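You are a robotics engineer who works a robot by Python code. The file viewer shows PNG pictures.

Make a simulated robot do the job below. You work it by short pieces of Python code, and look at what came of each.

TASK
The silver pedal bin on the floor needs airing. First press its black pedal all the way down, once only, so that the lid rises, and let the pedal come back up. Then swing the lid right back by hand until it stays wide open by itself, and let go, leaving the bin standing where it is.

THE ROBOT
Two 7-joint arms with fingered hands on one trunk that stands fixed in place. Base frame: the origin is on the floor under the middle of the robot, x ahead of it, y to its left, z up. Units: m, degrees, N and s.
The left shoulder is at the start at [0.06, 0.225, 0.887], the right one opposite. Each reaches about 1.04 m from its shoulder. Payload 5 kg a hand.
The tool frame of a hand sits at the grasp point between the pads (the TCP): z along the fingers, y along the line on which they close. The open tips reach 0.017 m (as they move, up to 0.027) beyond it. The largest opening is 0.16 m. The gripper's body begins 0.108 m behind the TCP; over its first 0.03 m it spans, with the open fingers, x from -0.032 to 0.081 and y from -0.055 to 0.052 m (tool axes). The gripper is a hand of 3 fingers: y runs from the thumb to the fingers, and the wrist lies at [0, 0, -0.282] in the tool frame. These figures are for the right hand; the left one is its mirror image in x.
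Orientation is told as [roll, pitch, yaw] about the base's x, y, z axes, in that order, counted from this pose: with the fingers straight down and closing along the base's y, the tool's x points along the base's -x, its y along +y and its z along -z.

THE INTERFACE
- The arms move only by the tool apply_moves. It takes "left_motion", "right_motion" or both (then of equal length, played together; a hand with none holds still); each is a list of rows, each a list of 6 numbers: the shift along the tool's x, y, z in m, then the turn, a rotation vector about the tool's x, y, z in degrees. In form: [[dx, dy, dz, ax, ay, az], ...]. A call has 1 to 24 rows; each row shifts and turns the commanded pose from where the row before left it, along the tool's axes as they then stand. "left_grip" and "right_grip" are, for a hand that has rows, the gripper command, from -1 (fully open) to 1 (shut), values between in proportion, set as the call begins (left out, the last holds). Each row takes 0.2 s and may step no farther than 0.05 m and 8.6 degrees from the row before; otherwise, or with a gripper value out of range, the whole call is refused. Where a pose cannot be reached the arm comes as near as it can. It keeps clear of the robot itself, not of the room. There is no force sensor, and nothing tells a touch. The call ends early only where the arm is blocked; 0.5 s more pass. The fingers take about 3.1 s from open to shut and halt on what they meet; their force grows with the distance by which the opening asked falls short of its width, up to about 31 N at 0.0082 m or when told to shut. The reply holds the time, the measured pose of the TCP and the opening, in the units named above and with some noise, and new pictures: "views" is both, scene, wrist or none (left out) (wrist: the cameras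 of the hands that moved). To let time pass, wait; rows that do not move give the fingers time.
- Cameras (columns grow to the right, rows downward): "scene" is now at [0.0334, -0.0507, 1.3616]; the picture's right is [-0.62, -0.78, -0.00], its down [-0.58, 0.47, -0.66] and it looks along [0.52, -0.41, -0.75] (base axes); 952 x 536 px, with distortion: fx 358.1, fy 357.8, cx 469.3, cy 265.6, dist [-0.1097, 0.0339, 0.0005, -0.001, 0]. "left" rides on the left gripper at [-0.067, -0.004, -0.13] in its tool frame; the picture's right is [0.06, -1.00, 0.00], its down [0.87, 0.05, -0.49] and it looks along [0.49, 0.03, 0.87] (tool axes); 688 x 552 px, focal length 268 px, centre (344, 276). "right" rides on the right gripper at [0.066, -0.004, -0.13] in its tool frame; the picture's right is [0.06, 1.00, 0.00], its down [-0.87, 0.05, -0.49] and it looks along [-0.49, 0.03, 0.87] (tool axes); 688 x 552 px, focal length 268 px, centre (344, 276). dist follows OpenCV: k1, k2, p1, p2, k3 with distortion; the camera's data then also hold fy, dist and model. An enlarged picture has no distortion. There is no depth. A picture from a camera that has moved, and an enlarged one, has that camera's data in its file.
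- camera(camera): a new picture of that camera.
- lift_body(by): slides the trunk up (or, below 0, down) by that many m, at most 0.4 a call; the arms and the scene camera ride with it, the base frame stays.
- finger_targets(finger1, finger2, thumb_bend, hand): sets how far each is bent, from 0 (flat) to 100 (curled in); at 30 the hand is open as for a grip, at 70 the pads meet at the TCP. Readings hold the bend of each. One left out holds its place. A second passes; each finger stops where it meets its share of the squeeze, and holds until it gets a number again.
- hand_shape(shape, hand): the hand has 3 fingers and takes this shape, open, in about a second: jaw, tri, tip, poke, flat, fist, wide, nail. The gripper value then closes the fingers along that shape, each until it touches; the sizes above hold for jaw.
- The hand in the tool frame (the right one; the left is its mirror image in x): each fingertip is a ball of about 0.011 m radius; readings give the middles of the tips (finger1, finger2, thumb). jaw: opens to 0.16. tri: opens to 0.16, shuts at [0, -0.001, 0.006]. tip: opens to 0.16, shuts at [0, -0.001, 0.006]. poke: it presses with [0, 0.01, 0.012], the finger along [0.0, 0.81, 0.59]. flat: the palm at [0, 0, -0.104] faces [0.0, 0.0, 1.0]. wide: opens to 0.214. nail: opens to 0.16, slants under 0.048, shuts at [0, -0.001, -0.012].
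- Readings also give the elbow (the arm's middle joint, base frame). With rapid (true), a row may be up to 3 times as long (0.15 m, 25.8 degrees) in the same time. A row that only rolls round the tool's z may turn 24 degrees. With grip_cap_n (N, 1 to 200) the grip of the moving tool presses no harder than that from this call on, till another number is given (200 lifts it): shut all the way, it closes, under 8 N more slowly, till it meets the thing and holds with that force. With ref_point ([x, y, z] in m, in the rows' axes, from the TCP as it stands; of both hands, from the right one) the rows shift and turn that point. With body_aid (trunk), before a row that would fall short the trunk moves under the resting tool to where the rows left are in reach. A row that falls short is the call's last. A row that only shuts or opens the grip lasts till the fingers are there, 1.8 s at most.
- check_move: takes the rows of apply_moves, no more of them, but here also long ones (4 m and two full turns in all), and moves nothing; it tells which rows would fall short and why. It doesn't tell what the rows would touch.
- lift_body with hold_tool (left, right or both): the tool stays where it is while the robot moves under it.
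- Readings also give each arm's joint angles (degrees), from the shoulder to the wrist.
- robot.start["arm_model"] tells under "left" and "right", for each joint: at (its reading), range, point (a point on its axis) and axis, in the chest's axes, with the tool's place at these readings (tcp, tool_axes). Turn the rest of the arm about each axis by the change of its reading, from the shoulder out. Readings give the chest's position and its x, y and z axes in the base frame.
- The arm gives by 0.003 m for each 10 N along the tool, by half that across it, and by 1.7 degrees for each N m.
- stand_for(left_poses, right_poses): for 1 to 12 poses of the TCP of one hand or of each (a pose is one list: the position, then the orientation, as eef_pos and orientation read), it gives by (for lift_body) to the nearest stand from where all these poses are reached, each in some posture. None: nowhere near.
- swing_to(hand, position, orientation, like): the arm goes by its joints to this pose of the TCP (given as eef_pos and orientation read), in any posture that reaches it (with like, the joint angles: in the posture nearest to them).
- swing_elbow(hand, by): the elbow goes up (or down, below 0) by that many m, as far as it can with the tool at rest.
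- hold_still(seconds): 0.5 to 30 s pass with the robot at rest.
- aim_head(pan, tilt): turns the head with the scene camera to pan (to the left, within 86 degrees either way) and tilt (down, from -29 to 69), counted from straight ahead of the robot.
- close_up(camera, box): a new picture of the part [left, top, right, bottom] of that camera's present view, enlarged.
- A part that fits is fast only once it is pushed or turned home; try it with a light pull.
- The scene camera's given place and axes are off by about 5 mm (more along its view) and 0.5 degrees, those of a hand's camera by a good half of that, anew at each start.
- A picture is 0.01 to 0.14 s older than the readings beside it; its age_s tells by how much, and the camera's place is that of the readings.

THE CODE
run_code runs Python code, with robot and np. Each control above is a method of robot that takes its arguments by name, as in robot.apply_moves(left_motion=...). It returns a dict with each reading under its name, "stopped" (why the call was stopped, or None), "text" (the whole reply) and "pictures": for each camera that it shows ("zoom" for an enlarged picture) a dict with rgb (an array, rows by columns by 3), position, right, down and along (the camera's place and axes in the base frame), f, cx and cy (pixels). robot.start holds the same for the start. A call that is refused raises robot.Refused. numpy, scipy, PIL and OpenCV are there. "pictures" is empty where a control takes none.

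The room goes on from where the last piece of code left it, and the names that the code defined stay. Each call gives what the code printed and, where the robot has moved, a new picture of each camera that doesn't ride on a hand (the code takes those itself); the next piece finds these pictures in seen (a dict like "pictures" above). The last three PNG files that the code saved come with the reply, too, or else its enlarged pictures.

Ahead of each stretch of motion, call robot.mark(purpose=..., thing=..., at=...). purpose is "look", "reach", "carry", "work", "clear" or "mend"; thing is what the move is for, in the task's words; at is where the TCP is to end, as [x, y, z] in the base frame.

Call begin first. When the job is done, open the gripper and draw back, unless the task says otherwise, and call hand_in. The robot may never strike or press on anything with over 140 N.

Request:
begin()

```text
The code runs in /workdir/runs/start0.
time_s: 0.0
left_eef_pos: [0.627, -0.0802, 0.7829]
left_orientation: [0.0, -0.1, 0.0]
left_width: 0.1599
left_shape: jaw
left_bend: [30.0, 30.0, 30.0]
left_fingertips: [[-0.0155, 0.0909, 0.006], [0.0151, 0.0914, 0.0061], [0.0003, -0.092, 0.0045]]
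left_joint angles: [-44.5, 54.8, -24.7, 69.0, -20.7, 81.2, 93.6]
left_elbow: [0.3192, 0.0769, 1.1576]
right_eef_pos: [0.4687, -0.5473, 0.7094]
right_orientation: [0.1, 0.0, 0.1]
right_width: 0.16
right_shape: jaw
right_bend: [30.0, 30.0, 30.0]
right_fingertips: [[0.0153, 0.0901, 0.0064], [-0.0154, 0.0899, 0.0072], [0.0, -0.092, 0.0048]]
right_joint angles: [39.4, 19.4, 7.8, 103.3, -41.4, 57.6, -121.9]
right_elbow: [0.195, -0.4484, 1.193]
trunk travel left (down, up): [-0.275, 0.315]
chest position: [-0.0016, 0.0008, 0.8865]
chest axes: [[1.0, 0.0, -0.0001], [0.0, 1.0, 0.0002], [0.0001, -0.0002, 1.0]]
head pan, tilt: [-38.6, 48.3]
at 0 s; pictures: scene
```

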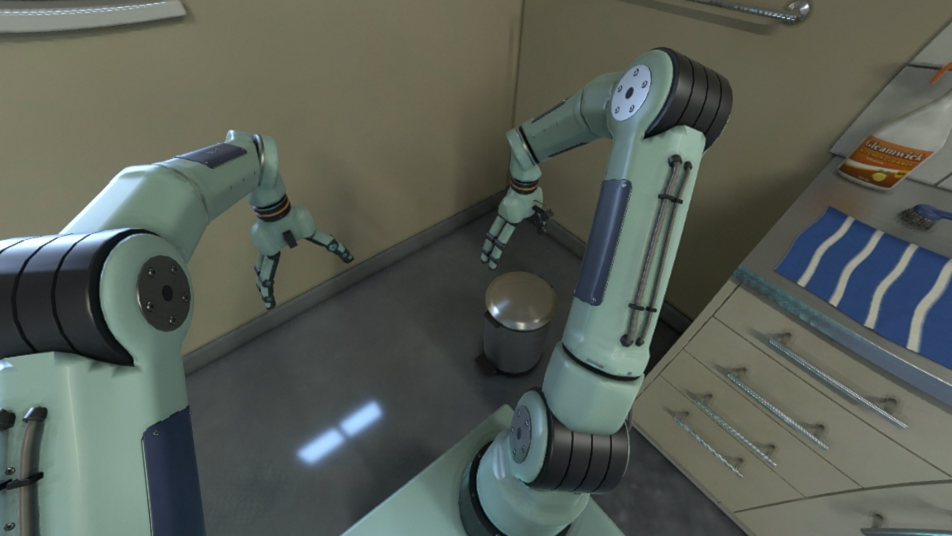

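```python
import json
from PIL import Image
print(robot.start.keys())
print(json.dumps(robot.start["arm_model"], default=lambda o: o.tolist() if hasattr(o,'tolist') else str(o)))
p=robot.start['pictures']['scene']
print({k:v for k,v in p.items() if k!='rgb'})
z=robot.close_up(camera='scene', box=[440,250,600,400])
pz=z['pictures']['zoom']
print({k:v for k,v in pz.items() if k!='rgb'}, pz['rgb'].shape)
Image.fromarray(pz['rgb']).save('z0.png')
r=robot.camera(camera='right'); pr=r['pictures']['right']; Image.fromarray(pr['rgb']).save('r0.png')
l=robot.camera(camera='left'); pl=l['pictures']['left']; Image.fromarray(pl['rgb']).save('l0.png')
print({k:v for k,v in pr.items() if k!='rgb'})
print({k:v for k,v in pl.items() if k!='rgb'})
```

```text
dict_keys(['stopped', 'text', 'time_s', 'left_eef_pos', 'left_orientation', 'left_width', 'left_shape', 'left_bend', 'left_fingertips', 'left_joint angles', 'left_elbow', 'right_eef_pos', 'right_orientation', 'right_width', 'right_shape', 'right_bend', 'right_fingertips', 'right_joint angles', 'right_elbow', 'trunk travel left (down, up)', 'chest position', 'chest axes', 'head pan, tilt', 'pictures', 'arm_model'])
{"left": {"at": [-44.47, 54.78, -24.67, 68.96, -20.74, 81.2, 93.62], "range": [[-129.0, 129.0], [-84.0, 118.0], [-147.0, 147.0], [2.0, 147.0], [-164.0, 164.0], [-164.0, 164.0], [-172.0, 172.0]], "point": [[0.0599, 0.1664, -0.1604], [0.0599, 0.225, 0.0], [0.1302, 0.184, 0.089], [0.32, 0.0761, 0.2703], [0.4259, 0.0207, 0.2654], [0.6256, -0.0803, 0.178], [0.6257, -0.0803, 0.108]], "axis": [[-0.0001, 0.3431, 0.9393], [0.7005, 0.6703, -0.2448], [-0.5829, 0.3397, -0.7381], [0.4647, 0.8845, 0.04], [-0.8313, 0.4203, 0.3637], [0.054, 0.8645, 0.4997], [-0.0012, 0.0007, 1.0]], "slides": [false, false, false, false, false, false, false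], "tcp": [0.6259, -0.0805, -0.1037], "tool_axes": [[-1.0, -0.0001, -0.0012], [-0.0001, 1.0, -0.0007], [0.0012, -0.0007, -1.0]]}, "right": {"at": [39.45, 19.44, 7.81, 103.31, -41.43, 57.6, -121.94], "range": [[-129.0, 129.0], [-84.0, 118.0], [-147.0, 147.0], [2.0, 147.0], [-164.0, 164.0], [-164.0, 164.0], [-172.0, 172.0]], "point": [[0.0599, -0.1661, -0.1603], [0.0599, -0.2247, 0.0001], [0.0909, -0.2876, 0.0981], [0.1945, -0.4477, 0.3083], [0.2937, -0.4951, 0.2611], [0.4684, -0.5471, 0.1045], [0.4684, -0.5472, 0.0345]], "axis": [[0.0001, 0.3427, -0.9394], [0.6354, 0.7254, 0.2647], [0.2569, -0.5219, 0.8134], [0.5305, 0.7797, 0.3326], [0.7269, -0.2166, -0.6517], [0.4582, 0.7345, -0.5005], [0.0003, -0.0006, -1.0]], "slides": [false, false, false, false, false, false, false], "tcp": [0.4684, -0.5473, -0.1772], "tool_axes": [[-1.0, 0.0, -0.0003], [0.0, 1.0, -0.0006], [0.0003, -0.0006, -1.0]]}}
{'position': array([ 0.0334, -0.0507,  1.3616]), 'right': array([-6.237e-01, -7.816e-01, -1.000e-04]), 'down': array([-0.5841,  0.4661, -0.6645]), 'along': array([ 0.5194, -0.4144, -0.7473]), 'f': 358.1, 'cx': 469.3, 'cy': 265.6, 'fy': 357.8, 'dist': array([-0.1097,  0.0339,  0.0005, -0.001 ,  0.    ]), 'model': 'radial', 'age_s': 0.033}
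{'position': array([ 0.0334, -0.0507,  1.3616]), 'right': array([-6.237e-01, -7.816e-01, -1.000e-04]), 'down': array([-0.5841,  0.4661, -0.6645]), 'along': array([ 0.5194, -0.4144, -0.7473]), 'f': 1244.3, 'cx': 293.4, 'cy': 55.1, 'age_s': 0.033} (537, 952, 3)
{'position': array([ 0.4016, -0.5517,  0.8395]), 'right': array([-0.0624,  0.9981,  0.0013]), 'down': array([0.8684, 0.0537, 0.4929]), 'along': array([ 0.4919,  0.0318, -0.8701]), 'f': 267.7, 'cx': 344.0, 'cy': 276.0, 'age_s': 0.02}
{'position': array([ 0.6936, -0.0848,  0.9115]), 'right': array([-6.130e-02, -9.982e-01, -4.000e-04]), 'down': array([-0.8694,  0.0531,  0.4912]), 'along': array([-0.4903,  0.0305, -0.871 ]), 'f': 267.7, 'cx': 344.0, 'cy': 276.0, 'age_s': 0.031}
at 0 s; pictures: z0.png, r0.png, l0.png
```

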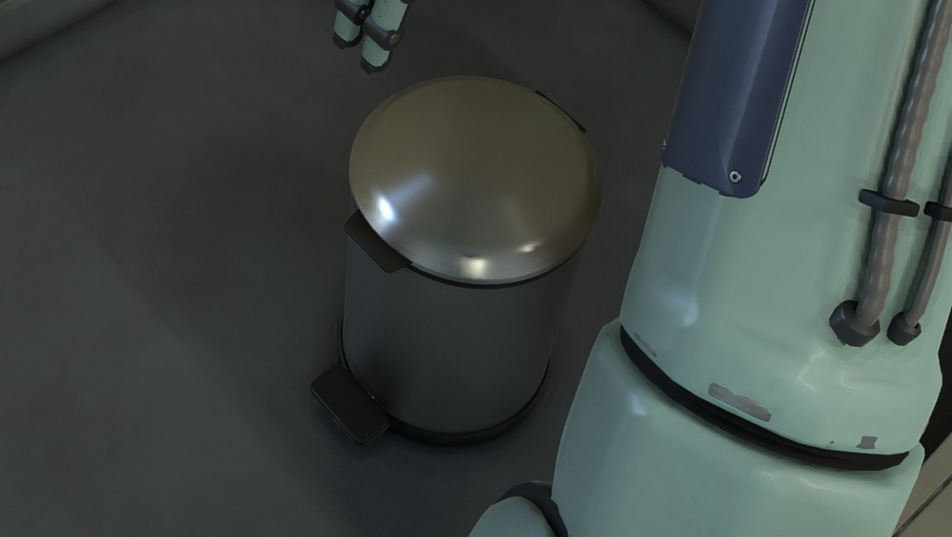

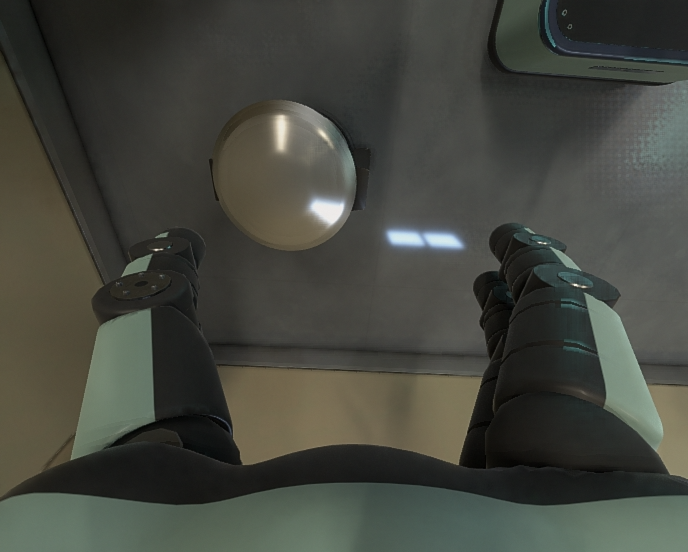

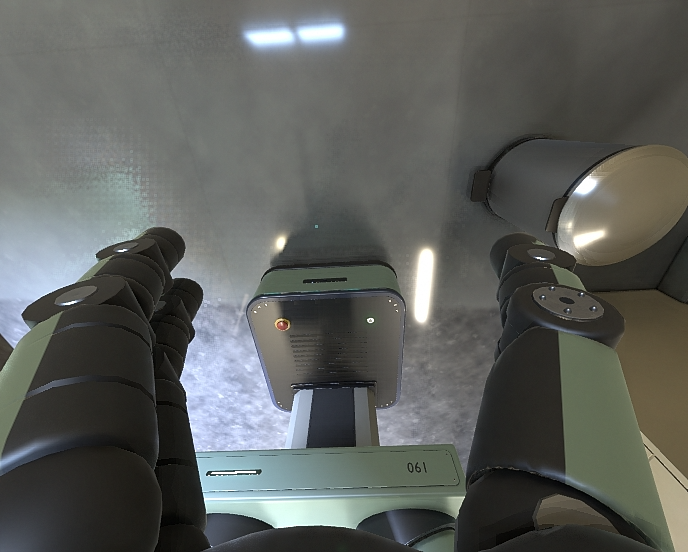

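```python
zs=robot.close_up(camera='scene', box=[465,300,535,385])['pictures']['zoom']
zr=robot.close_up(camera='right', box=[190,85,390,260])['pictures']['zoom']
zl=robot.close_up(camera='left', box=[455,120,688,280])['pictures']['zoom']
def save(p,n,g=0.6):
    a=(255*(p['rgb']/255.)**g).astype(np.uint8); Image.fromarray(a).save(n)
save(zs,'zs.png');save(zr,'zr.png');save(zl,'zl.png')
for p in (zs,zr,zl): print({k:v for k,v in p.items() if k!='rgb'},p['rgb'].shape)
```

```text
{'position': array([ 0.0334, -0.0507,  1.3616]), 'right': array([-6.237e-01, -7.816e-01, -1.000e-04]), 'down': array([-0.5841,  0.4661, -0.6645]), 'along': array([ 0.5194, -0.4144, -0.7473]), 'f': 2211.4, 'cx': 282.8, 'cy': -212.8, 'age_s': 0.033} (537, 952, 3)
{'position': array([ 0.4016, -0.5517,  0.8395]), 'right': array([-0.0624,  0.9981,  0.0013]), 'down': array([0.8684, 0.0537, 0.4929]), 'along': array([ 0.4919,  0.0318, -0.8701]), 'f': 844.5, 'cx': 514.3, 'cy': 602.5, 'age_s': 0.02} (552, 688, 3)
{'position': array([ 0.6936, -0.0848,  0.9115]), 'right': array([-6.130e-02, -9.982e-01, -4.000e-04]), 'down': array([-0.8694,  0.0531,  0.4912]), 'along': array([-0.4903,  0.0305, -0.871 ]), 'f': 790.5, 'cx': -327.8, 'cy': 500.4, 'age_s': 0.031} (552, 688, 3)
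at 0 s; pictures: zs.png, zr.png, zl.png
```

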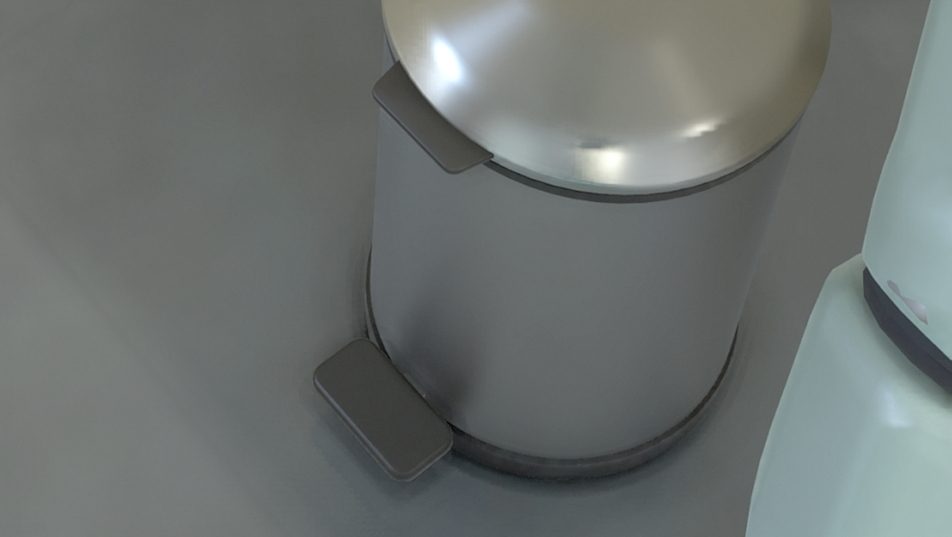

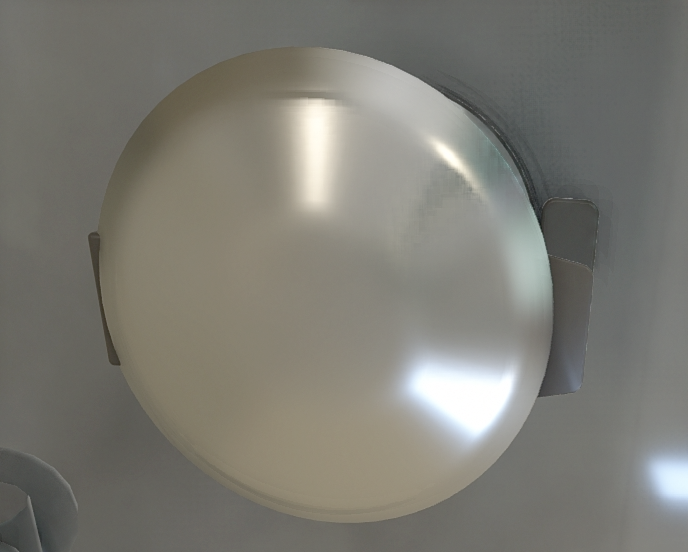

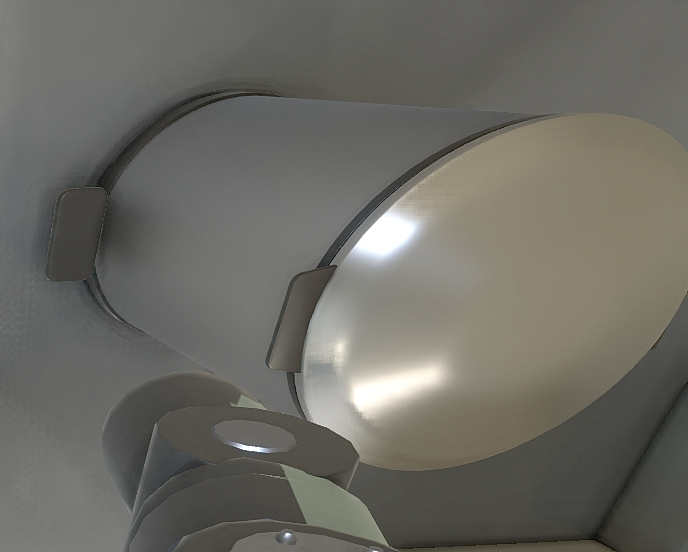

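```python
from scipy.optimize import least_squares
from scipy.spatial.transform import Rotation as Rot
import cv2
np.set_printoptions(precision=4,suppress=True,linewidth=160)
def ray(p,u,v):
    if 'dist' in p:
        K=np.array([[p['f'],0,p['cx']],[0,p['fy'],p['cy']],[0,0,1]])
        x,y=cv2.undistortPoints(np.array([[[u,v]]],float),K,np.array(p['dist']))[0,0]
    else:
        x=(u-p['cx'])/p['f'];y=(v-p['cy'])/p['f']
    d=p['along']+x*p['right']+y*p['down']; return np.array(p['position']),d/np.linalg.norm(d)
def proj(p,X):
    X=np.atleast_2d(X)-p['position']; z=X@p['along']; x=X@p['right']/z; y=X@p['down']/z
    if 'dist' in p:
        k1,k2,p1,p2,k3=p['dist']; r2=x*x+y*y; s=1+k1*r2+k2*r2*r2
        x,y=x*s+2*p1*x*y+p2*(r2+2*x*x), y*s+p1*(r2+2*y*y)+2*p2*x*y
    return np.c_[p['cx']+p['f']*x,p['cy']+p.get('fy',p['f'])*y]
def tri(obs):
    A=np.zeros((3,3));b=np.zeros(3);R=[]
    for p,u,v in obs:
        o,d=ray(p,u,v);M=np.eye(3)-np.outer(d,d);A+=M;b+=M@o;R.append((o,M))
    X=np.linalg.solve(A,b);return X,np.array([np.linalg.norm(M@(X-o)) for o,M in R])
def onz(p,u,v,z):
    o,d=ray(p,u,v);return o+d*(z-o[2])/d[2]
pts={'ped out +x':[(zs,311,377),(zl,58,189)],'ped out -x':[(zs,403,484),(zl,45,281),(zr,599,199)],
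'ped in -x':[(zs,457,442),(zl,92,281),(zr,543,198)],'ped in +x':[(zs,361,335),(zl,108,187)],
'tab out +x':[(zs,370,93),(zl,293,274),(zr,581,392)],'tab out -x':[(zs,452,175),(zl,265,370),(zr,593,266)],
'tab in +x':[(zs,398,61),(zl,336,265),(zr,539,397)],'tab in -x':[(zs,493,157),(zl,301,373),(zr,549,255)],
'hinge +x':[(pz,537,91),(zr,109,365)],'hinge -x':[(pz,586,130),(zr,89,234)]}
for k,o in pts.items(): print(k,*tri(o))
for uv in [(310,47),(553,315),(355,522),(100,255),(150,110),(480,120),(490,465),(180,455)]:
    print(uv,onz(zr,*uv,0.30))
for uv in [(560,480),(700,430),(460,455),(738,335),(366,290)]: print(onz(zs,*uv,0))
# walls
for uv in [(200,365),(350,280),(505,200),(580,250),(680,330)]: print('floor edge',onz(p,*uv,0))
for uv in [(220,365),(480,375),(680,384),(20,100),(70,230)]: print('floor edge r',onz(pr,*uv,0))
for uv in [(490,60),(600,80),(680,82)]: print('base',onz(pr,*uv,0.05),onz(pr,*uv,0.2))
```

```text
ped out +x [ 0.5462 -0.4825  0.0276] [0.0011 0.0011]
ped out -x [ 0.4519 -0.4773  0.0408] [0.0027 0.0017 0.0024]
ped in -x [ 0.4516 -0.524   0.0449] [0.0037 0.0028 0.0032]
ped in +x [ 0.5462 -0.5266  0.0373] [0.0016 0.0016]
tab out +x [ 0.5328 -0.5065  0.3549] [0.0028 0.0019 0.0023]
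tab out -x [ 0.4643 -0.5064  0.3578] [0.0017 0.0013 0.0015]
tab in +x [ 0.5375 -0.5309  0.3579] [0.0024 0.0029 0.0025]
tab in -x [ 0.46   -0.5311  0.3586] [0.0029 0.003  0.0023]
hinge +x [ 0.5316 -0.7723  0.361 ] [0.0022 0.0022]
hinge -x [ 0.4631 -0.7709  0.3633] [0.003 0.003]
(310, 47) [ 0.3726 -0.6623  0.3   ]
(553, 315) [ 0.5021 -0.5209  0.3   ]
(355, 522) [ 0.6491 -0.6467  0.3   ]
(100, 255) [ 0.4846 -0.7929  0.3   ]
(150, 110) [ 0.4074 -0.752   0.3   ]
(480, 120) [ 0.4008 -0.5702  0.3   ]
(490, 465) [ 0.6016 -0.5549  0.3   ]
(180, 455) [ 0.6074 -0.7619  0.3   ]
[ 0.4014 -0.5728  0.    ]
[ 0.3692 -0.668   0.    ]
[ 0.4543 -0.5337  0.    ]
[ 0.4012 -0.7373  0.    ]
[ 0.5838 -0.5627  0.    ]
floor edge [ 0.3289 -0.7002  0.    ]
floor edge [ 0.422  -0.8443  0.    ]
floor edge [ 0.5002 -0.9818  0.    ]
floor edge [ 0.4404 -1.09    0.    ]
floor edge [ 0.3382 -1.2538  0.    ]
floor edge r [ 1.3631 -1.0418  0.    ]
floor edge r [1.3562 0.1309 0.    ]
floor edge r [1.3593 1.0859 0.    ]
floor edge r [ 0.3991 -1.4023 -0.    ]
floor edge r [ 0.7586 -1.4289 -0.    ]
base [ 0.2503 -0.2197  0.05  ] [ 0.279  -0.2828  0.2   ]
base [0.2709 0.0563 0.05  ] [ 0.2957 -0.0593  0.2   ]
base [0.2626 0.2507 0.05  ] [0.289  0.0982 0.2   ]
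at 0 s; pictures: none, as the robot has not moved
```

```python
ps=robot.start['pictures']['scene']
for uv in [(200,365),(350,280),(505,200),(580,250),(680,330),(632,425),(745,530)]: print('floor',uv,onz(ps,*uv,0))
for uv in [(738,268),(950,385),(832,155)]: print('counter',uv,[onz(ps,*uv,z) for z in (0.75,0.85,0.9)])
za=robot.close_up(camera='scene', box=[220,180,380,320])['pictures']['zoom'];save(za,'a.png',0.7)
zb=robot.close_up(camera='scene', box=[450,160,590,280])['pictures']['zoom'];save(zb,'b.png',0.7)
zc=robot.close_up(camera='scene', box=[600,200,900,536])['pictures']['zoom'];save(zc,'c.png',0.7)
```

```text
floor (200, 365) [1.2537 0.4513 0.    ]
floor (350, 280) [ 1.2745 -0.2831  0.    ]
floor (505, 200) [ 1.2636 -1.3117  0.    ]
floor (580, 250) [ 0.6974 -1.3392  0.    ]
floor (680, 330) [ 0.076  -1.3105  0.    ]
floor (632, 425) [-0.0289 -0.784   0.    ]
floor (745, 530) [-0.4756 -0.7902  0.    ]
counter (738, 268) [array([ 0.0484, -0.8918,  0.75  ]), array([ 0.0459, -0.7543,  0.85  ]), array([ 0.0447, -0.6855,  0.9   ])]
counter (950, 385) [array([-0.3386, -0.9093,  0.75  ]), array([-0.2778, -0.7689,  0.85  ]), array([-0.2474, -0.6987,  0.9   ])]
counter (832, 155) [array([ 0.0612, -1.7432,  0.75  ]), array([ 0.0566, -1.4664,  0.85  ]), array([ 0.0544, -1.3281,  0.9   ])]
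at 0 s; pictures: a.png, b.png, c.png
```

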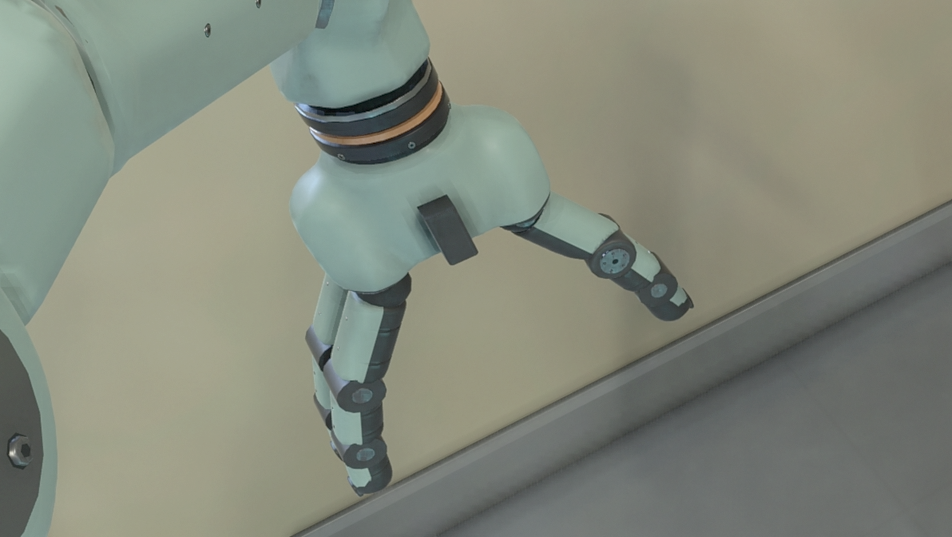

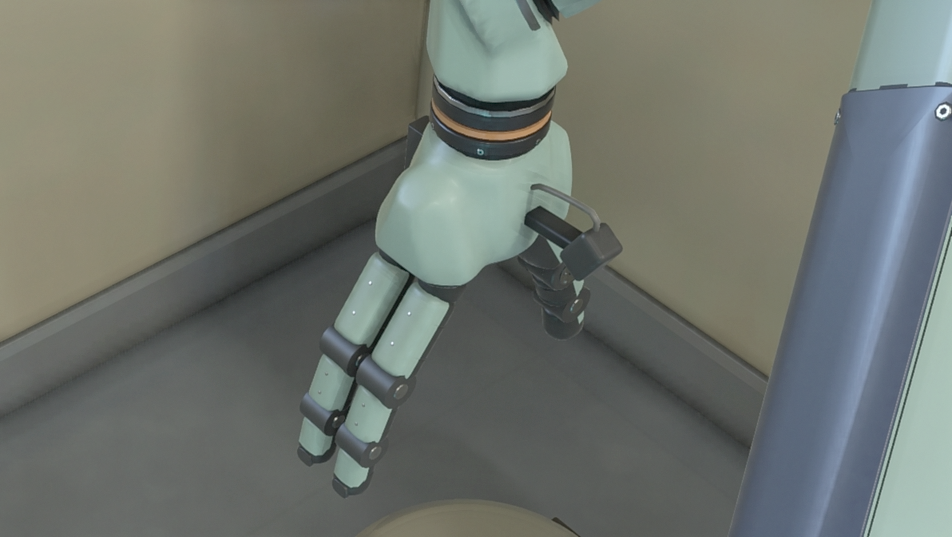

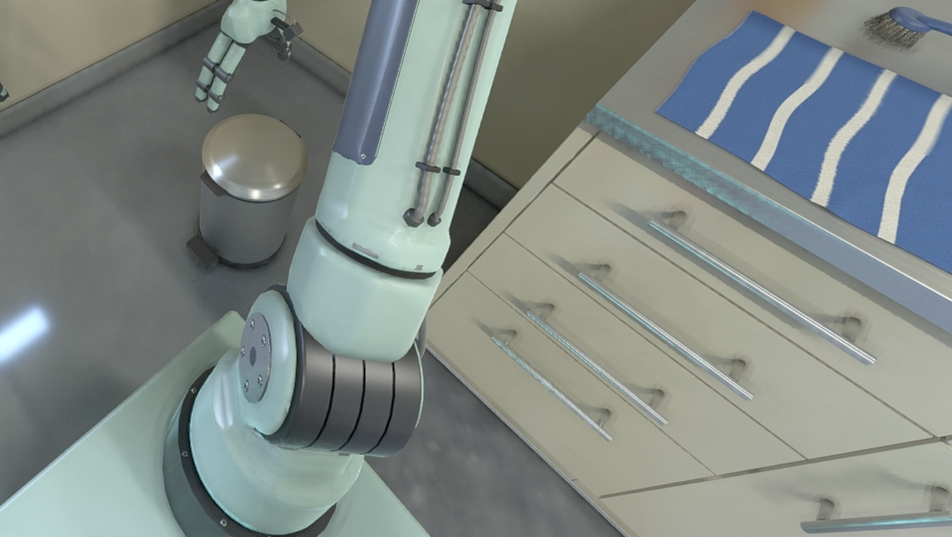

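```python
# lid outline circle from three views
lidobs=[(zr,u,v) for u,v in [(310,47),(553,315),(355,522),(100,255),(148,112),(480,120),(490,465),(180,455)]]+\
 [(zs,u,v) for u,v in [(620,194),(540,181),(720,178),(800,115),(831,30),(385,20)]]+\
 [(zl,u,v) for u,v in [(590,113),(470,145),(380,207),(303,355),(400,470)]]
def res(q):
    return [np.linalg.norm(onz(p_,u,v,q[2])[:2]-q[:2])-q[3] for p_,u,v in lidobs]
s=least_squares(res,[0.5,-0.65,0.36,0.12]);print('lid',s.x,s.fun)
R0=np.diag([-1.,1,-1])
def RR(o): return Rot.from_euler('xyz',o,degrees=True).as_matrix()@R0
def OO(R): return Rot.from_matrix(R@R0).as_euler('xyz',degrees=True)
poses=[[0.498,-0.50,0.02,-50,0,0],[0.498,-0.51,0.357,-80,0,0],[0.498,-0.59,0.54,-50,0,0],[0.498,-0.77,0.62,-20,0,0],[0.498,-0.86,0.60,-10,0,0]]
print(robot.stand_for(right_poses=poses)['text'])
am=robot.start['arm_model']['right']
def fk(q,h,am=am):
    T=np.eye(4);P=[]
    for i in range(7):
        a=np.array(am['axis'][i]);a=a/np.linalg.norm(a);pt=np.array(am['point'][i])
        P.append((T@np.r_[pt,1])[:3]+[0,0,h])
        Ri=Rot.from_rotvec(a*np.radians(q[i]-am['at'][i])).as_matrix();Ti=np.eye(4);Ti[:3,:3]=Ri;Ti[:3,3]=pt-Ri@pt;T=T@Ti
    return (T@np.r_[am['tcp'],1])[:3]+[0,0,h],T[:3,:3]@np.array(am['tool_axes']).T,np.array(P)
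def ik(pos,R,q0,h):
    lo,hi=np.array(am['range']).T
    f=lambda q:(lambda a:np.r_[(a[0]-pos)*100,Rot.from_matrix(a[1]@R.T).as_rotvec()*30,(q-q0)*0.001])(fk(q,h))
    s=least_squares(f,q0,bounds=(lo,hi));return s.x,np.abs(s.fun[:6]).max()
q=np.array(am['at'])
for ps_ in [[0.48,-0.43,0.4,-30,0,0]]+poses:
    q,e=ik(np.array(ps_[:3]),RR(ps_[3:]),q,0.737);print(ps_,q.round(0),round(e,3),fk(q,0.737)[2][3])
```

```text
lid [ 0.4984 -0.6497  0.3552  0.1253] [-0.0025  0.0005  0.0008 -0.0047 -0.0024  0.0017  0.0008  0.001   0.0018  0.0014  0.003   0.0017  0.0026 -0.003   0.0028  0.0005  0.0003 -0.0067  0.0005]
by: None
[0.48, -0.43, 0.4, -30, 0, 0] [  19.   43.    8.  122. -109.   63.  -36.] 0.0 [ 0.3491 -0.404   0.954 ]
[0.498, -0.5, 0.02, -50, 0, 0] [  23.  107.   -9.   59. -123.   68.  -30.] 0.0 [ 0.4014 -0.3148  0.5419]
[0.498, -0.51, 0.357, -80, 0, 0] [  -3.   82.  -22.   99. -118.   94.  -28.] 0.0 [ 0.4628 -0.224   0.7597]
[0.498, -0.59, 0.54, -50, 0, 0] [   5.   33.  -17.  117. -109.   65.  -50.] 0.0 [ 0.3095 -0.3632  1.0224]
[0.498, -0.77, 0.62, -20, 0, 0] [  45.   28.    7.   76.  -59.   66. -130.] 0.0 [ 0.2203 -0.4845  1.0009]
[0.498, -0.86, 0.6, -10, 0, 0] [  52.   48.   10.   34.  -55.   92. -163.] 0.001 [ 0.2649 -0.5426  0.8775]
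at 0 s; pictures: scene
```

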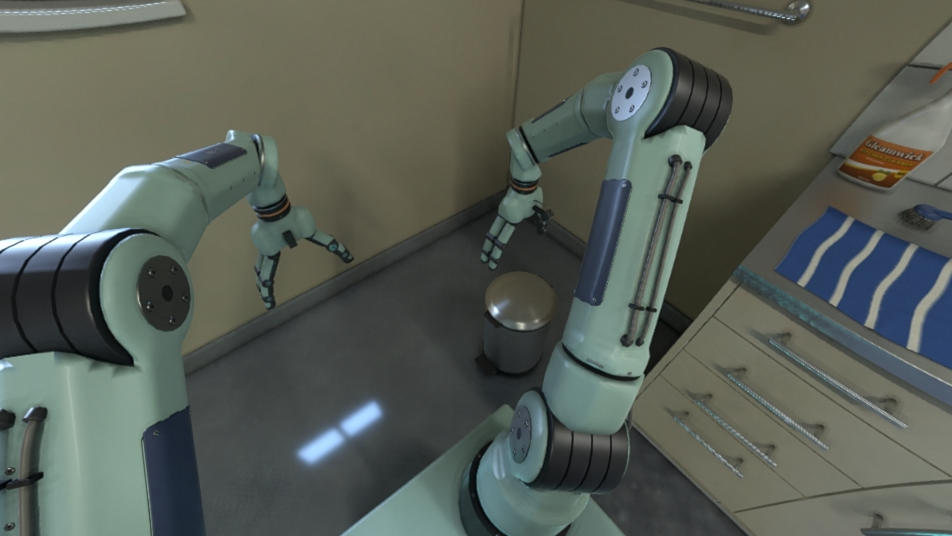

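```python
for ps_ in poses+[[0.498,-0.86,0.60,-25,0,0],[0.498,-0.83,0.61,-20,0,0],[0.498,-0.50,0.02,-40,0,0]]:
    print(ps_,robot.stand_for(right_poses=[ps_])['text'])
print(robot.stand_for(right_poses=poses[:4])['text'])
print(robot.stand_for(right_poses=poses[:4]+[[0.498,-0.86,0.60,-25,0,0]])['text'])
```

```text
[0.498, -0.5, 0.02, -50, 0, 0] by: -0.2
[0.498, -0.51, 0.357, -80, 0, 0] by: -0.1
[0.498, -0.59, 0.54, -50, 0, 0] by: 0.0
[0.498, -0.77, 0.62, -20, 0, 0] by: 0.0
[0.498, -0.86, 0.6, -10, 0, 0] by: None
[0.498, -0.86, 0.6, -25, 0, 0] by: 0.0
[0.498, -0.83, 0.61, -20, 0, 0] by: 0.0
[0.498, -0.5, 0.02, -40, 0, 0] by: -0.2
by: -0.2
by: -0.2
at 0 s; pictures: scene
```

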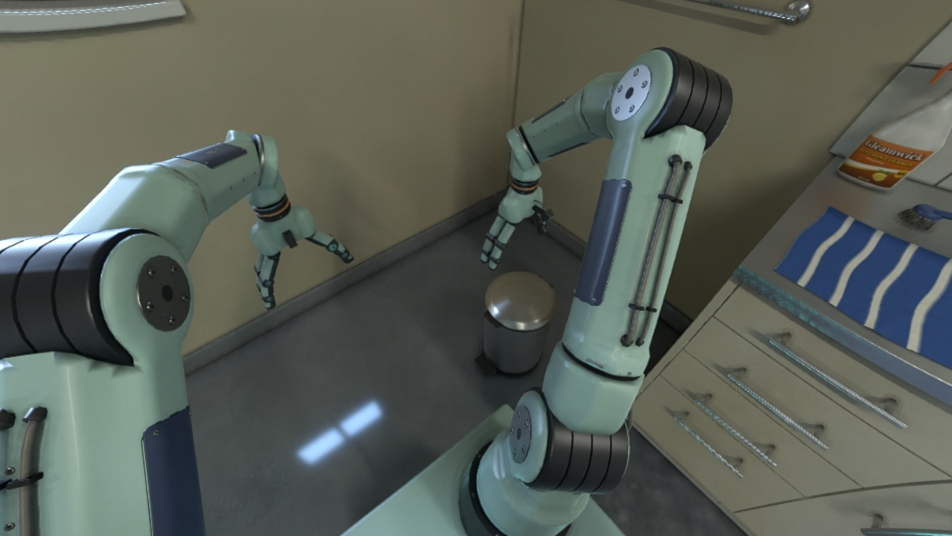

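```python
def show(r,keys=('time_s','stopped','right_eef_pos','right_orientation','right_width','right_bend','right_fingertips','right_joint angles','right_elbow','chest position')):
    for k in keys: print(k,r.get(k))
def rows_for(path,start):
    P,R=start;rows=[]
    for p1,R1 in path:
        rows.append(list(map(float,np.r_[R.T@(np.array(p1)-P),Rot.from_matrix(R.T@R1).as_rotvec(degrees=True)])));P,R=np.array(p1),R1
    return rows
def bez(ctrl,n,ease=True):
    from math import comb
    C=np.array(ctrl,float);k=len(C)-1
    t=np.linspace(0,1,400);B=sum(comb(k,i)*((1-t)**(k-i)*t**i)[:,None]*C[i] for i in range(k+1))
    d=np.diff(B,axis=0);s=np.r_[0,np.cumsum(np.sqrt((d[:,:3]**2).sum(1)+(d[:,3:]**2).sum(1)*(0.05/8.6)**2))];s/=s[-1]
    u=np.arange(1,n+1)/n
    if ease: u=0.5*u+0.5*(0.5-0.5*np.cos(np.pi*u))
    return [np.array([np.interp(x,s,B[:,j]) for j in range(6)]) for x in u]
def topath(L): return [(np.array(a[:3]),RR(a[3:])) for a in L]
robot.mark(purpose='reach',thing='black pedal',at=[0.498,-0.495,0.075])
r=robot.lift_body(by=-0.2);show(r)
cur=np.r_[r['right_eef_pos'],r['right_orientation']]
L=bez([cur,[0.485,-0.40,0.50,-25,0,0],[0.498,-0.40,0.30,-50,0,0],[0.498,-0.485,0.085,-50,0,0]],18)
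print(np.array(L))
rows=rows_for(topath(L),(cur[:3],RR(cur[3:])))
print(robot.check_move(right_motion=rows)['text'])
```

```text
time_s 3.0
stopped None
right_eef_pos [0.4679, -0.549, 0.5088]
right_orientation [0.1, 0.0, 0.1]
right_width 0.16
right_bend [30.0, 30.0, 30.0]
right_fingertips [[0.0153, 0.0901, 0.0064], [-0.0154, 0.0899, 0.0072], [0.0, -0.092, 0.0048]]
right_joint angles [39.4, 19.6, 7.6, 103.3, -41.3, 57.3, -121.9]
right_elbow [0.1943, -0.4488, 0.9965]
chest position [0.0001, 0.0007, 0.6893]
[[  0.4695  -0.5358   0.5075  -2.2      0.       0.0911]
 [  0.4714  -0.5201   0.5043  -5.1213   0.       0.0806]
 [  0.4737  -0.5027   0.4982  -8.6605   0.       0.0689]
 [  0.4763  -0.4848   0.488  -12.7653   0.       0.0566]
 [  0.4792  -0.4676   0.473  -17.318    0.       0.0446]
 [  0.4822  -0.4524   0.4524 -22.1328   0.       0.0336]
 [  0.4851  -0.4404   0.4264 -26.9804   0.       0.0241]
 [  0.4878  -0.4323   0.3956 -31.6289   0.       0.0164]
 [  0.4902  -0.4282   0.3611 -35.8827   0.       0.0105]
 [  0.4923  -0.4279   0.3244 -39.6035   0.       0.0064]
 [  0.4941  -0.4309   0.2868 -42.7137   0.       0.0036]
 [  0.4954  -0.4365   0.2496 -45.1909   0.       0.0019]
 [  0.4964  -0.444    0.2139 -47.0588   0.       0.0009]
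 [  0.4971  -0.4525   0.1807 -48.3772   0.       0.0003]
 [  0.4976  -0.4615   0.1508 -49.2311   0.       0.0001]
 [  0.4979  -0.4702   0.1246 -49.7193   0.       0.    ]
 [  0.498   -0.4782   0.1027 -49.944    0.       0.    ]
 [  0.498   -0.485    0.085  -50.       0.       0.    ]]
every row is in reach
right fingertips at the last pose, as now bent (base frame): [[0.484, -0.432, 0.012], [0.514, -0.432, 0.012], [0.499, -0.547, 0.153]]
at 3 s; pictures: scene
```

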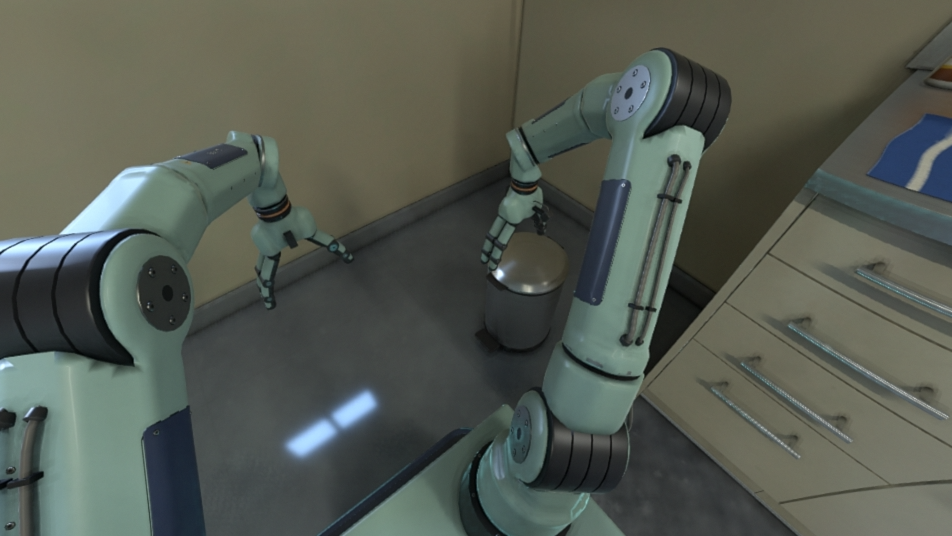

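```python
pr1=robot.camera(camera='right')['pictures']['right'];save(pr1,'r1.png',0.7)
zs1=robot.close_up(camera='scene', box=[465,275,555,365])['pictures']['zoom'];save(zs1,'zs1.png')
pl1=robot.camera(camera='left')['pictures']['left']
print(proj(pl1,[[0.498,-0.5,0.04],[0.498,-0.5,0.357]]))
zl1=robot.close_up(camera='left', box=[500,150,640,290])['pictures']['zoom'];save(zl1,'zl1.png')
```

```text
[[514.7045 202.9451]
 [634.8292 257.7218]]
at 3 s; pictures: r1.png, zs1.png, zl1.png
```

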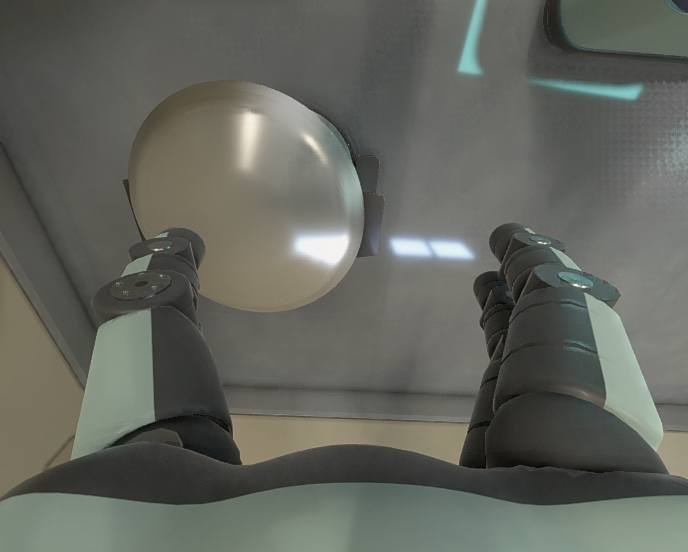

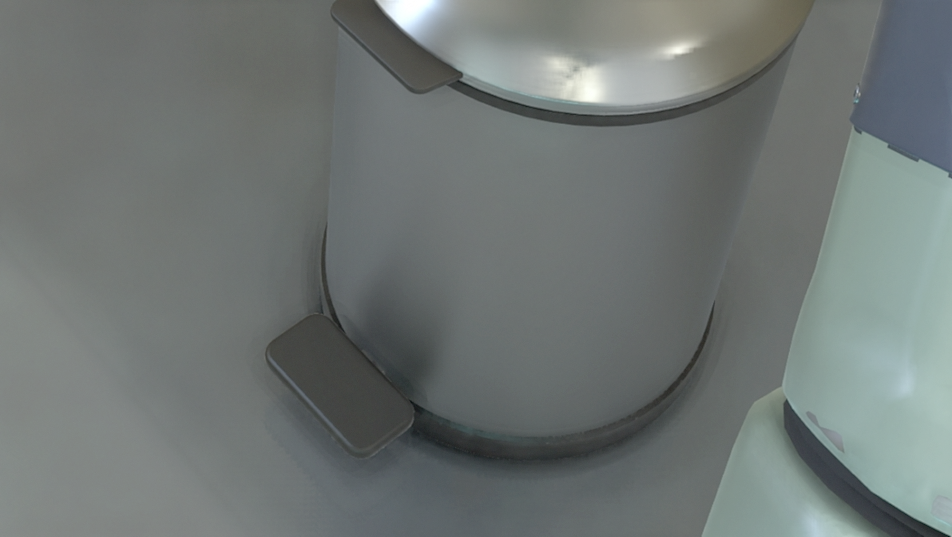

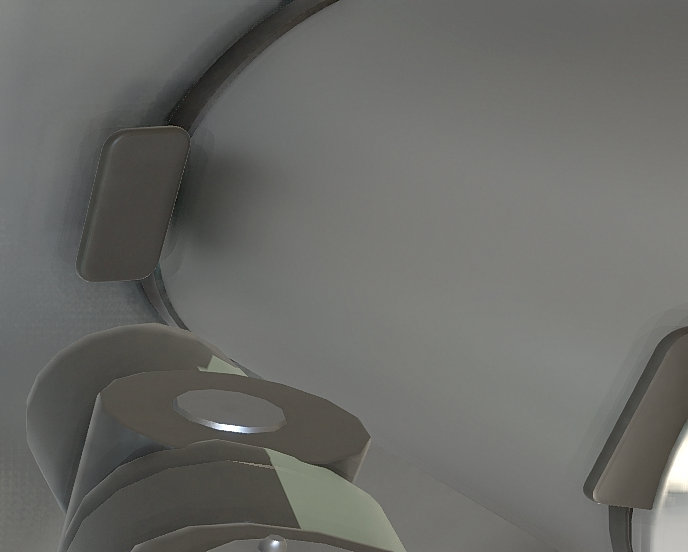

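```python
zr1=robot.close_up(camera='right', box=[320,140,420,270])['pictures']['zoom']
zr1h=robot.close_up(camera='right', box=[90,160,190,260])['pictures']['zoom']
r=robot.apply_moves(right_motion=rows,right_grip=1,views='wrist');show(r)
cmd=(np.array(L[-1][:3]),RR(L[-1][3:]))
pr2=r['pictures']['right'];save(pr2,'r2.png',0.6)
save(zr1,'zr1.png')
pl2=robot.camera(camera='left')['pictures']['left']
zl2=robot.close_up(camera='left', box=[470,150,590,270])['pictures']['zoom'];save(zl2,'zl2.png')
```

```text
time_s 7.1
stopped None
right_eef_pos [0.5, -0.4853, 0.0844]
right_orientation [-50.4, -0.2, -0.2]
right_width 0.0534
right_bend [58.0, 58.0, 55.0]
right_fingertips [[0.0155, 0.0352, 0.0059], [-0.0147, 0.0345, 0.0056], [0.0001, -0.0405, 0.0046]]
right_joint angles [10.0, 91.1, -15.9, 84.6, -115.2, 63.3, -18.7]
right_elbow [0.4538, -0.2831, 0.6184]
chest position [-0.0004, -0.0, 0.6861]
at 9 s; pictures: scene, r2.png, zr1.png, zl2.png
```

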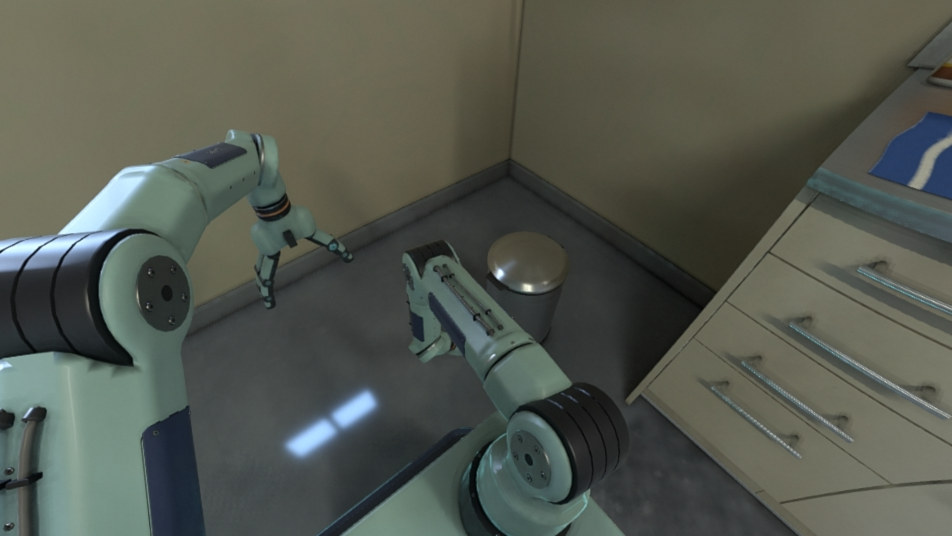

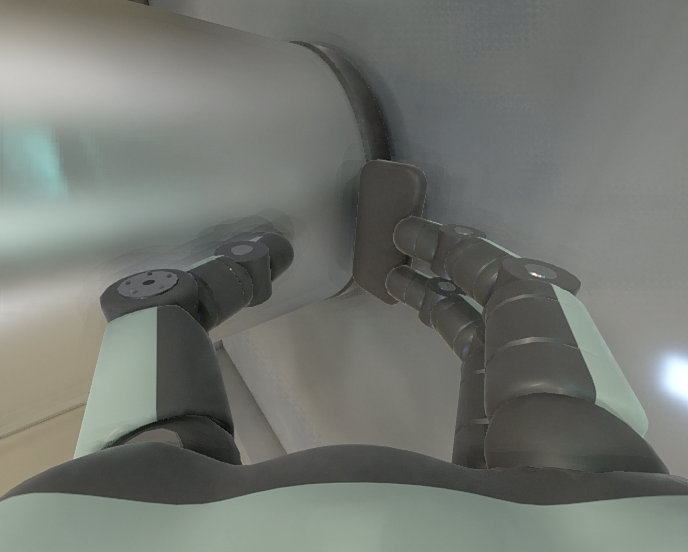

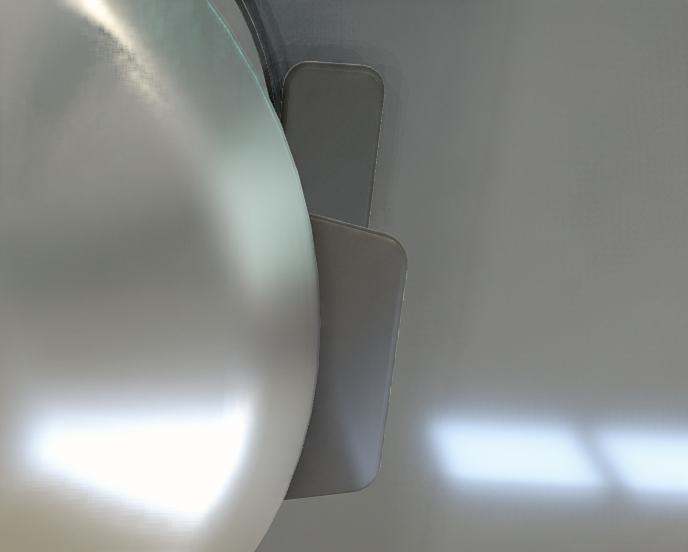

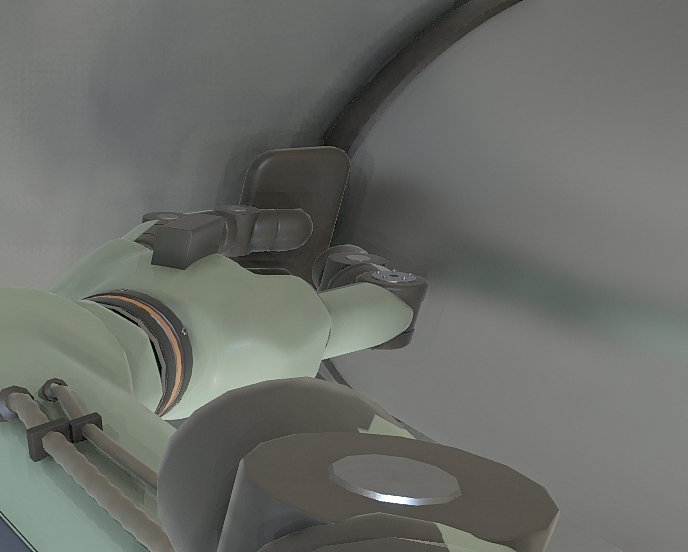

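```python
r=robot.camera(camera='right');show(r);pr3=r['pictures']['right'];save(pr3,'r3.png',0.6)
zl3=robot.close_up(camera='left', box=[500,150,640,290])['pictures']['zoom'];save(zl3,'zl3.png')
zs3=robot.close_up(camera='scene', box=[465,275,555,365])['pictures']['zoom']
def blend(a,b,n):
    ga=cv2.cvtColor(a['rgb'],cv2.COLOR_RGB2GRAY);gb=cv2.cvtColor(b['rgb'],cv2.COLOR_RGB2GRAY)
    Image.fromarray((255*(np.dstack([ga,gb,gb])/255.)**0.5).astype(np.uint8)).save(n)
blend(zs1,zs3,'bl.png')
print(zl1['position'],zl3['position'],zs1['position'],zs3['position'])
```

```text
time_s None
stopped None
right_eef_pos None
right_orientation None
right_width None
right_bend None
right_fingertips None
right_joint angles None
right_elbow None
chest position None
[ 0.6931 -0.0856  0.712 ] [ 0.6922 -0.0851  0.7126] [ 0.0335 -0.0507  1.1638] [ 0.0334 -0.0506  1.1611]
at 9 s; pictures: r3.png, zl3.png, bl.png
```

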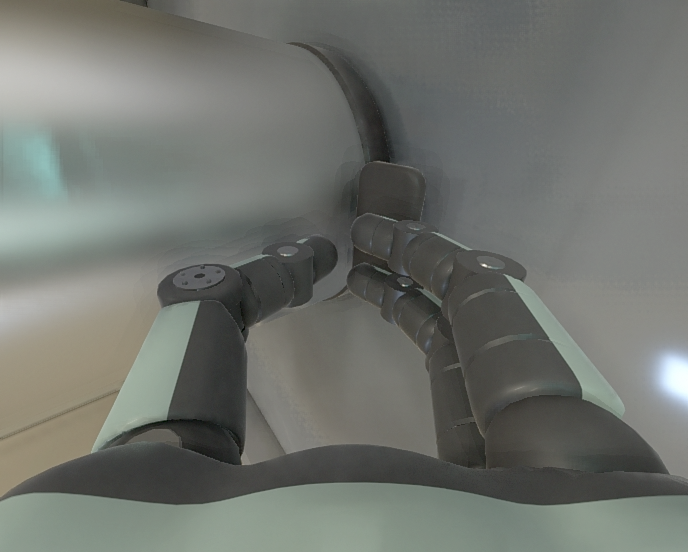

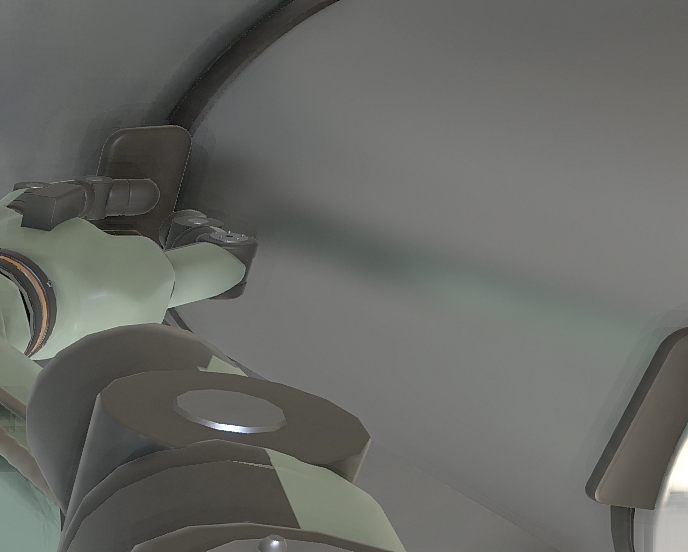

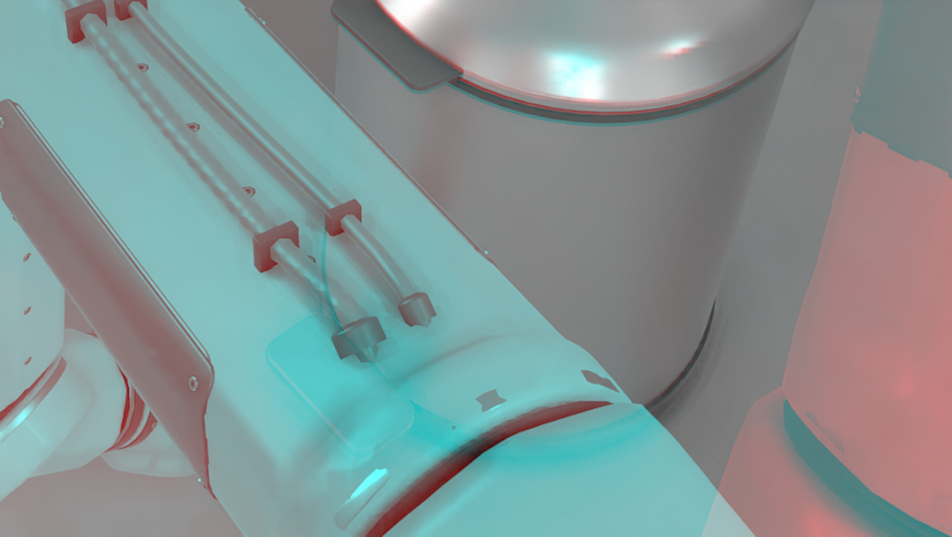

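```python
def unit(v): v=np.array(v,float);return v/np.linalg.norm(v)
Rc=RR([0.1,0,0.1]);P0=np.array(robot.start['right_eef_pos'])
ct={'position':Rc.T@(pr['position']-P0),'right':Rc.T@pr['right'],'down':Rc.T@pr['down'],'along':Rc.T@pr['along'],'f':267.7,'cx':344,'cy':276}
print(ct)
def onx(p,u,v,x):
    o,d=ray(p,u,v);return o+d*(x-o[0])/d[0]
print('shut')
for n,u,v,x in [('th mid',199,277,0.0135),('th dist',287,251,0.012),('f1 mid',490,262,0.0285),('f1 dist',414,226,0.027),('f2 dist',403,281,-0.003),('f1 tip',372,234,0.015),('f2 tip',366,281,-0.015),('th tip',320,255,0)]:
    print(n,onx(ct,u,v,x))
print('open')
for n,u,v,x in [('th mid',139,285,0.0135),('th dist',159,246,0.012),('f1 mid',574,280,0.0285),('f1 dist',540,238,0.027)]:
    print(n,onx(ct,u,v,x))
print(proj(ct,[[0.015,0.011,0.006],[-0.015,0.011,0.006],[0,-0.012,0.005]]))
zr3=robot.close_up(camera='right', box=[280,130,480,320])['pictures']['zoom'];save(zr3,'zr3.png',0.5)
a=Image.fromarray((255*(pr2['rgb']/255.)**0.5).astype(np.uint8)).crop((300,130,480,320)).resize((720,760),Image.BICUBIC);a.save('r2c.png')
```

```text
{'position': array([ 0.0671, -0.0041, -0.1301]), 'right': array([0.0607, 0.9982, 0.0004]), 'down': array([-0.8685,  0.053 , -0.4928]), 'along': array([-0.492 ,  0.0294,  0.8702]), 'f': 267.7, 'cx': 344, 'cy': 276}
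shut
th mid [ 0.0135 -0.0559 -0.042 ]
th dist [ 0.012  -0.0285 -0.011 ]
f1 mid [ 0.0285  0.0493 -0.0464]
f1 dist [ 0.027   0.0318 -0.0071]
f2 dist [-0.003   0.0314 -0.0081]
f1 tip [0.015  0.0147 0.0112]
f2 tip [-0.015   0.0143  0.0104]
th tip [ 0.     -0.0141  0.012 ]
open
th mid [ 0.0135 -0.0733 -0.0495]
th dist [ 0.012  -0.0882 -0.0133]
f1 mid [ 0.0285  0.0716 -0.0565]
f1 dist [ 0.027   0.0891 -0.0138]
[[366.0965 237.0595]
 [360.9903 284.4605]
 [322.7384 260.4716]]
at 9 s; pictures: zr3.png, r2c.png
```

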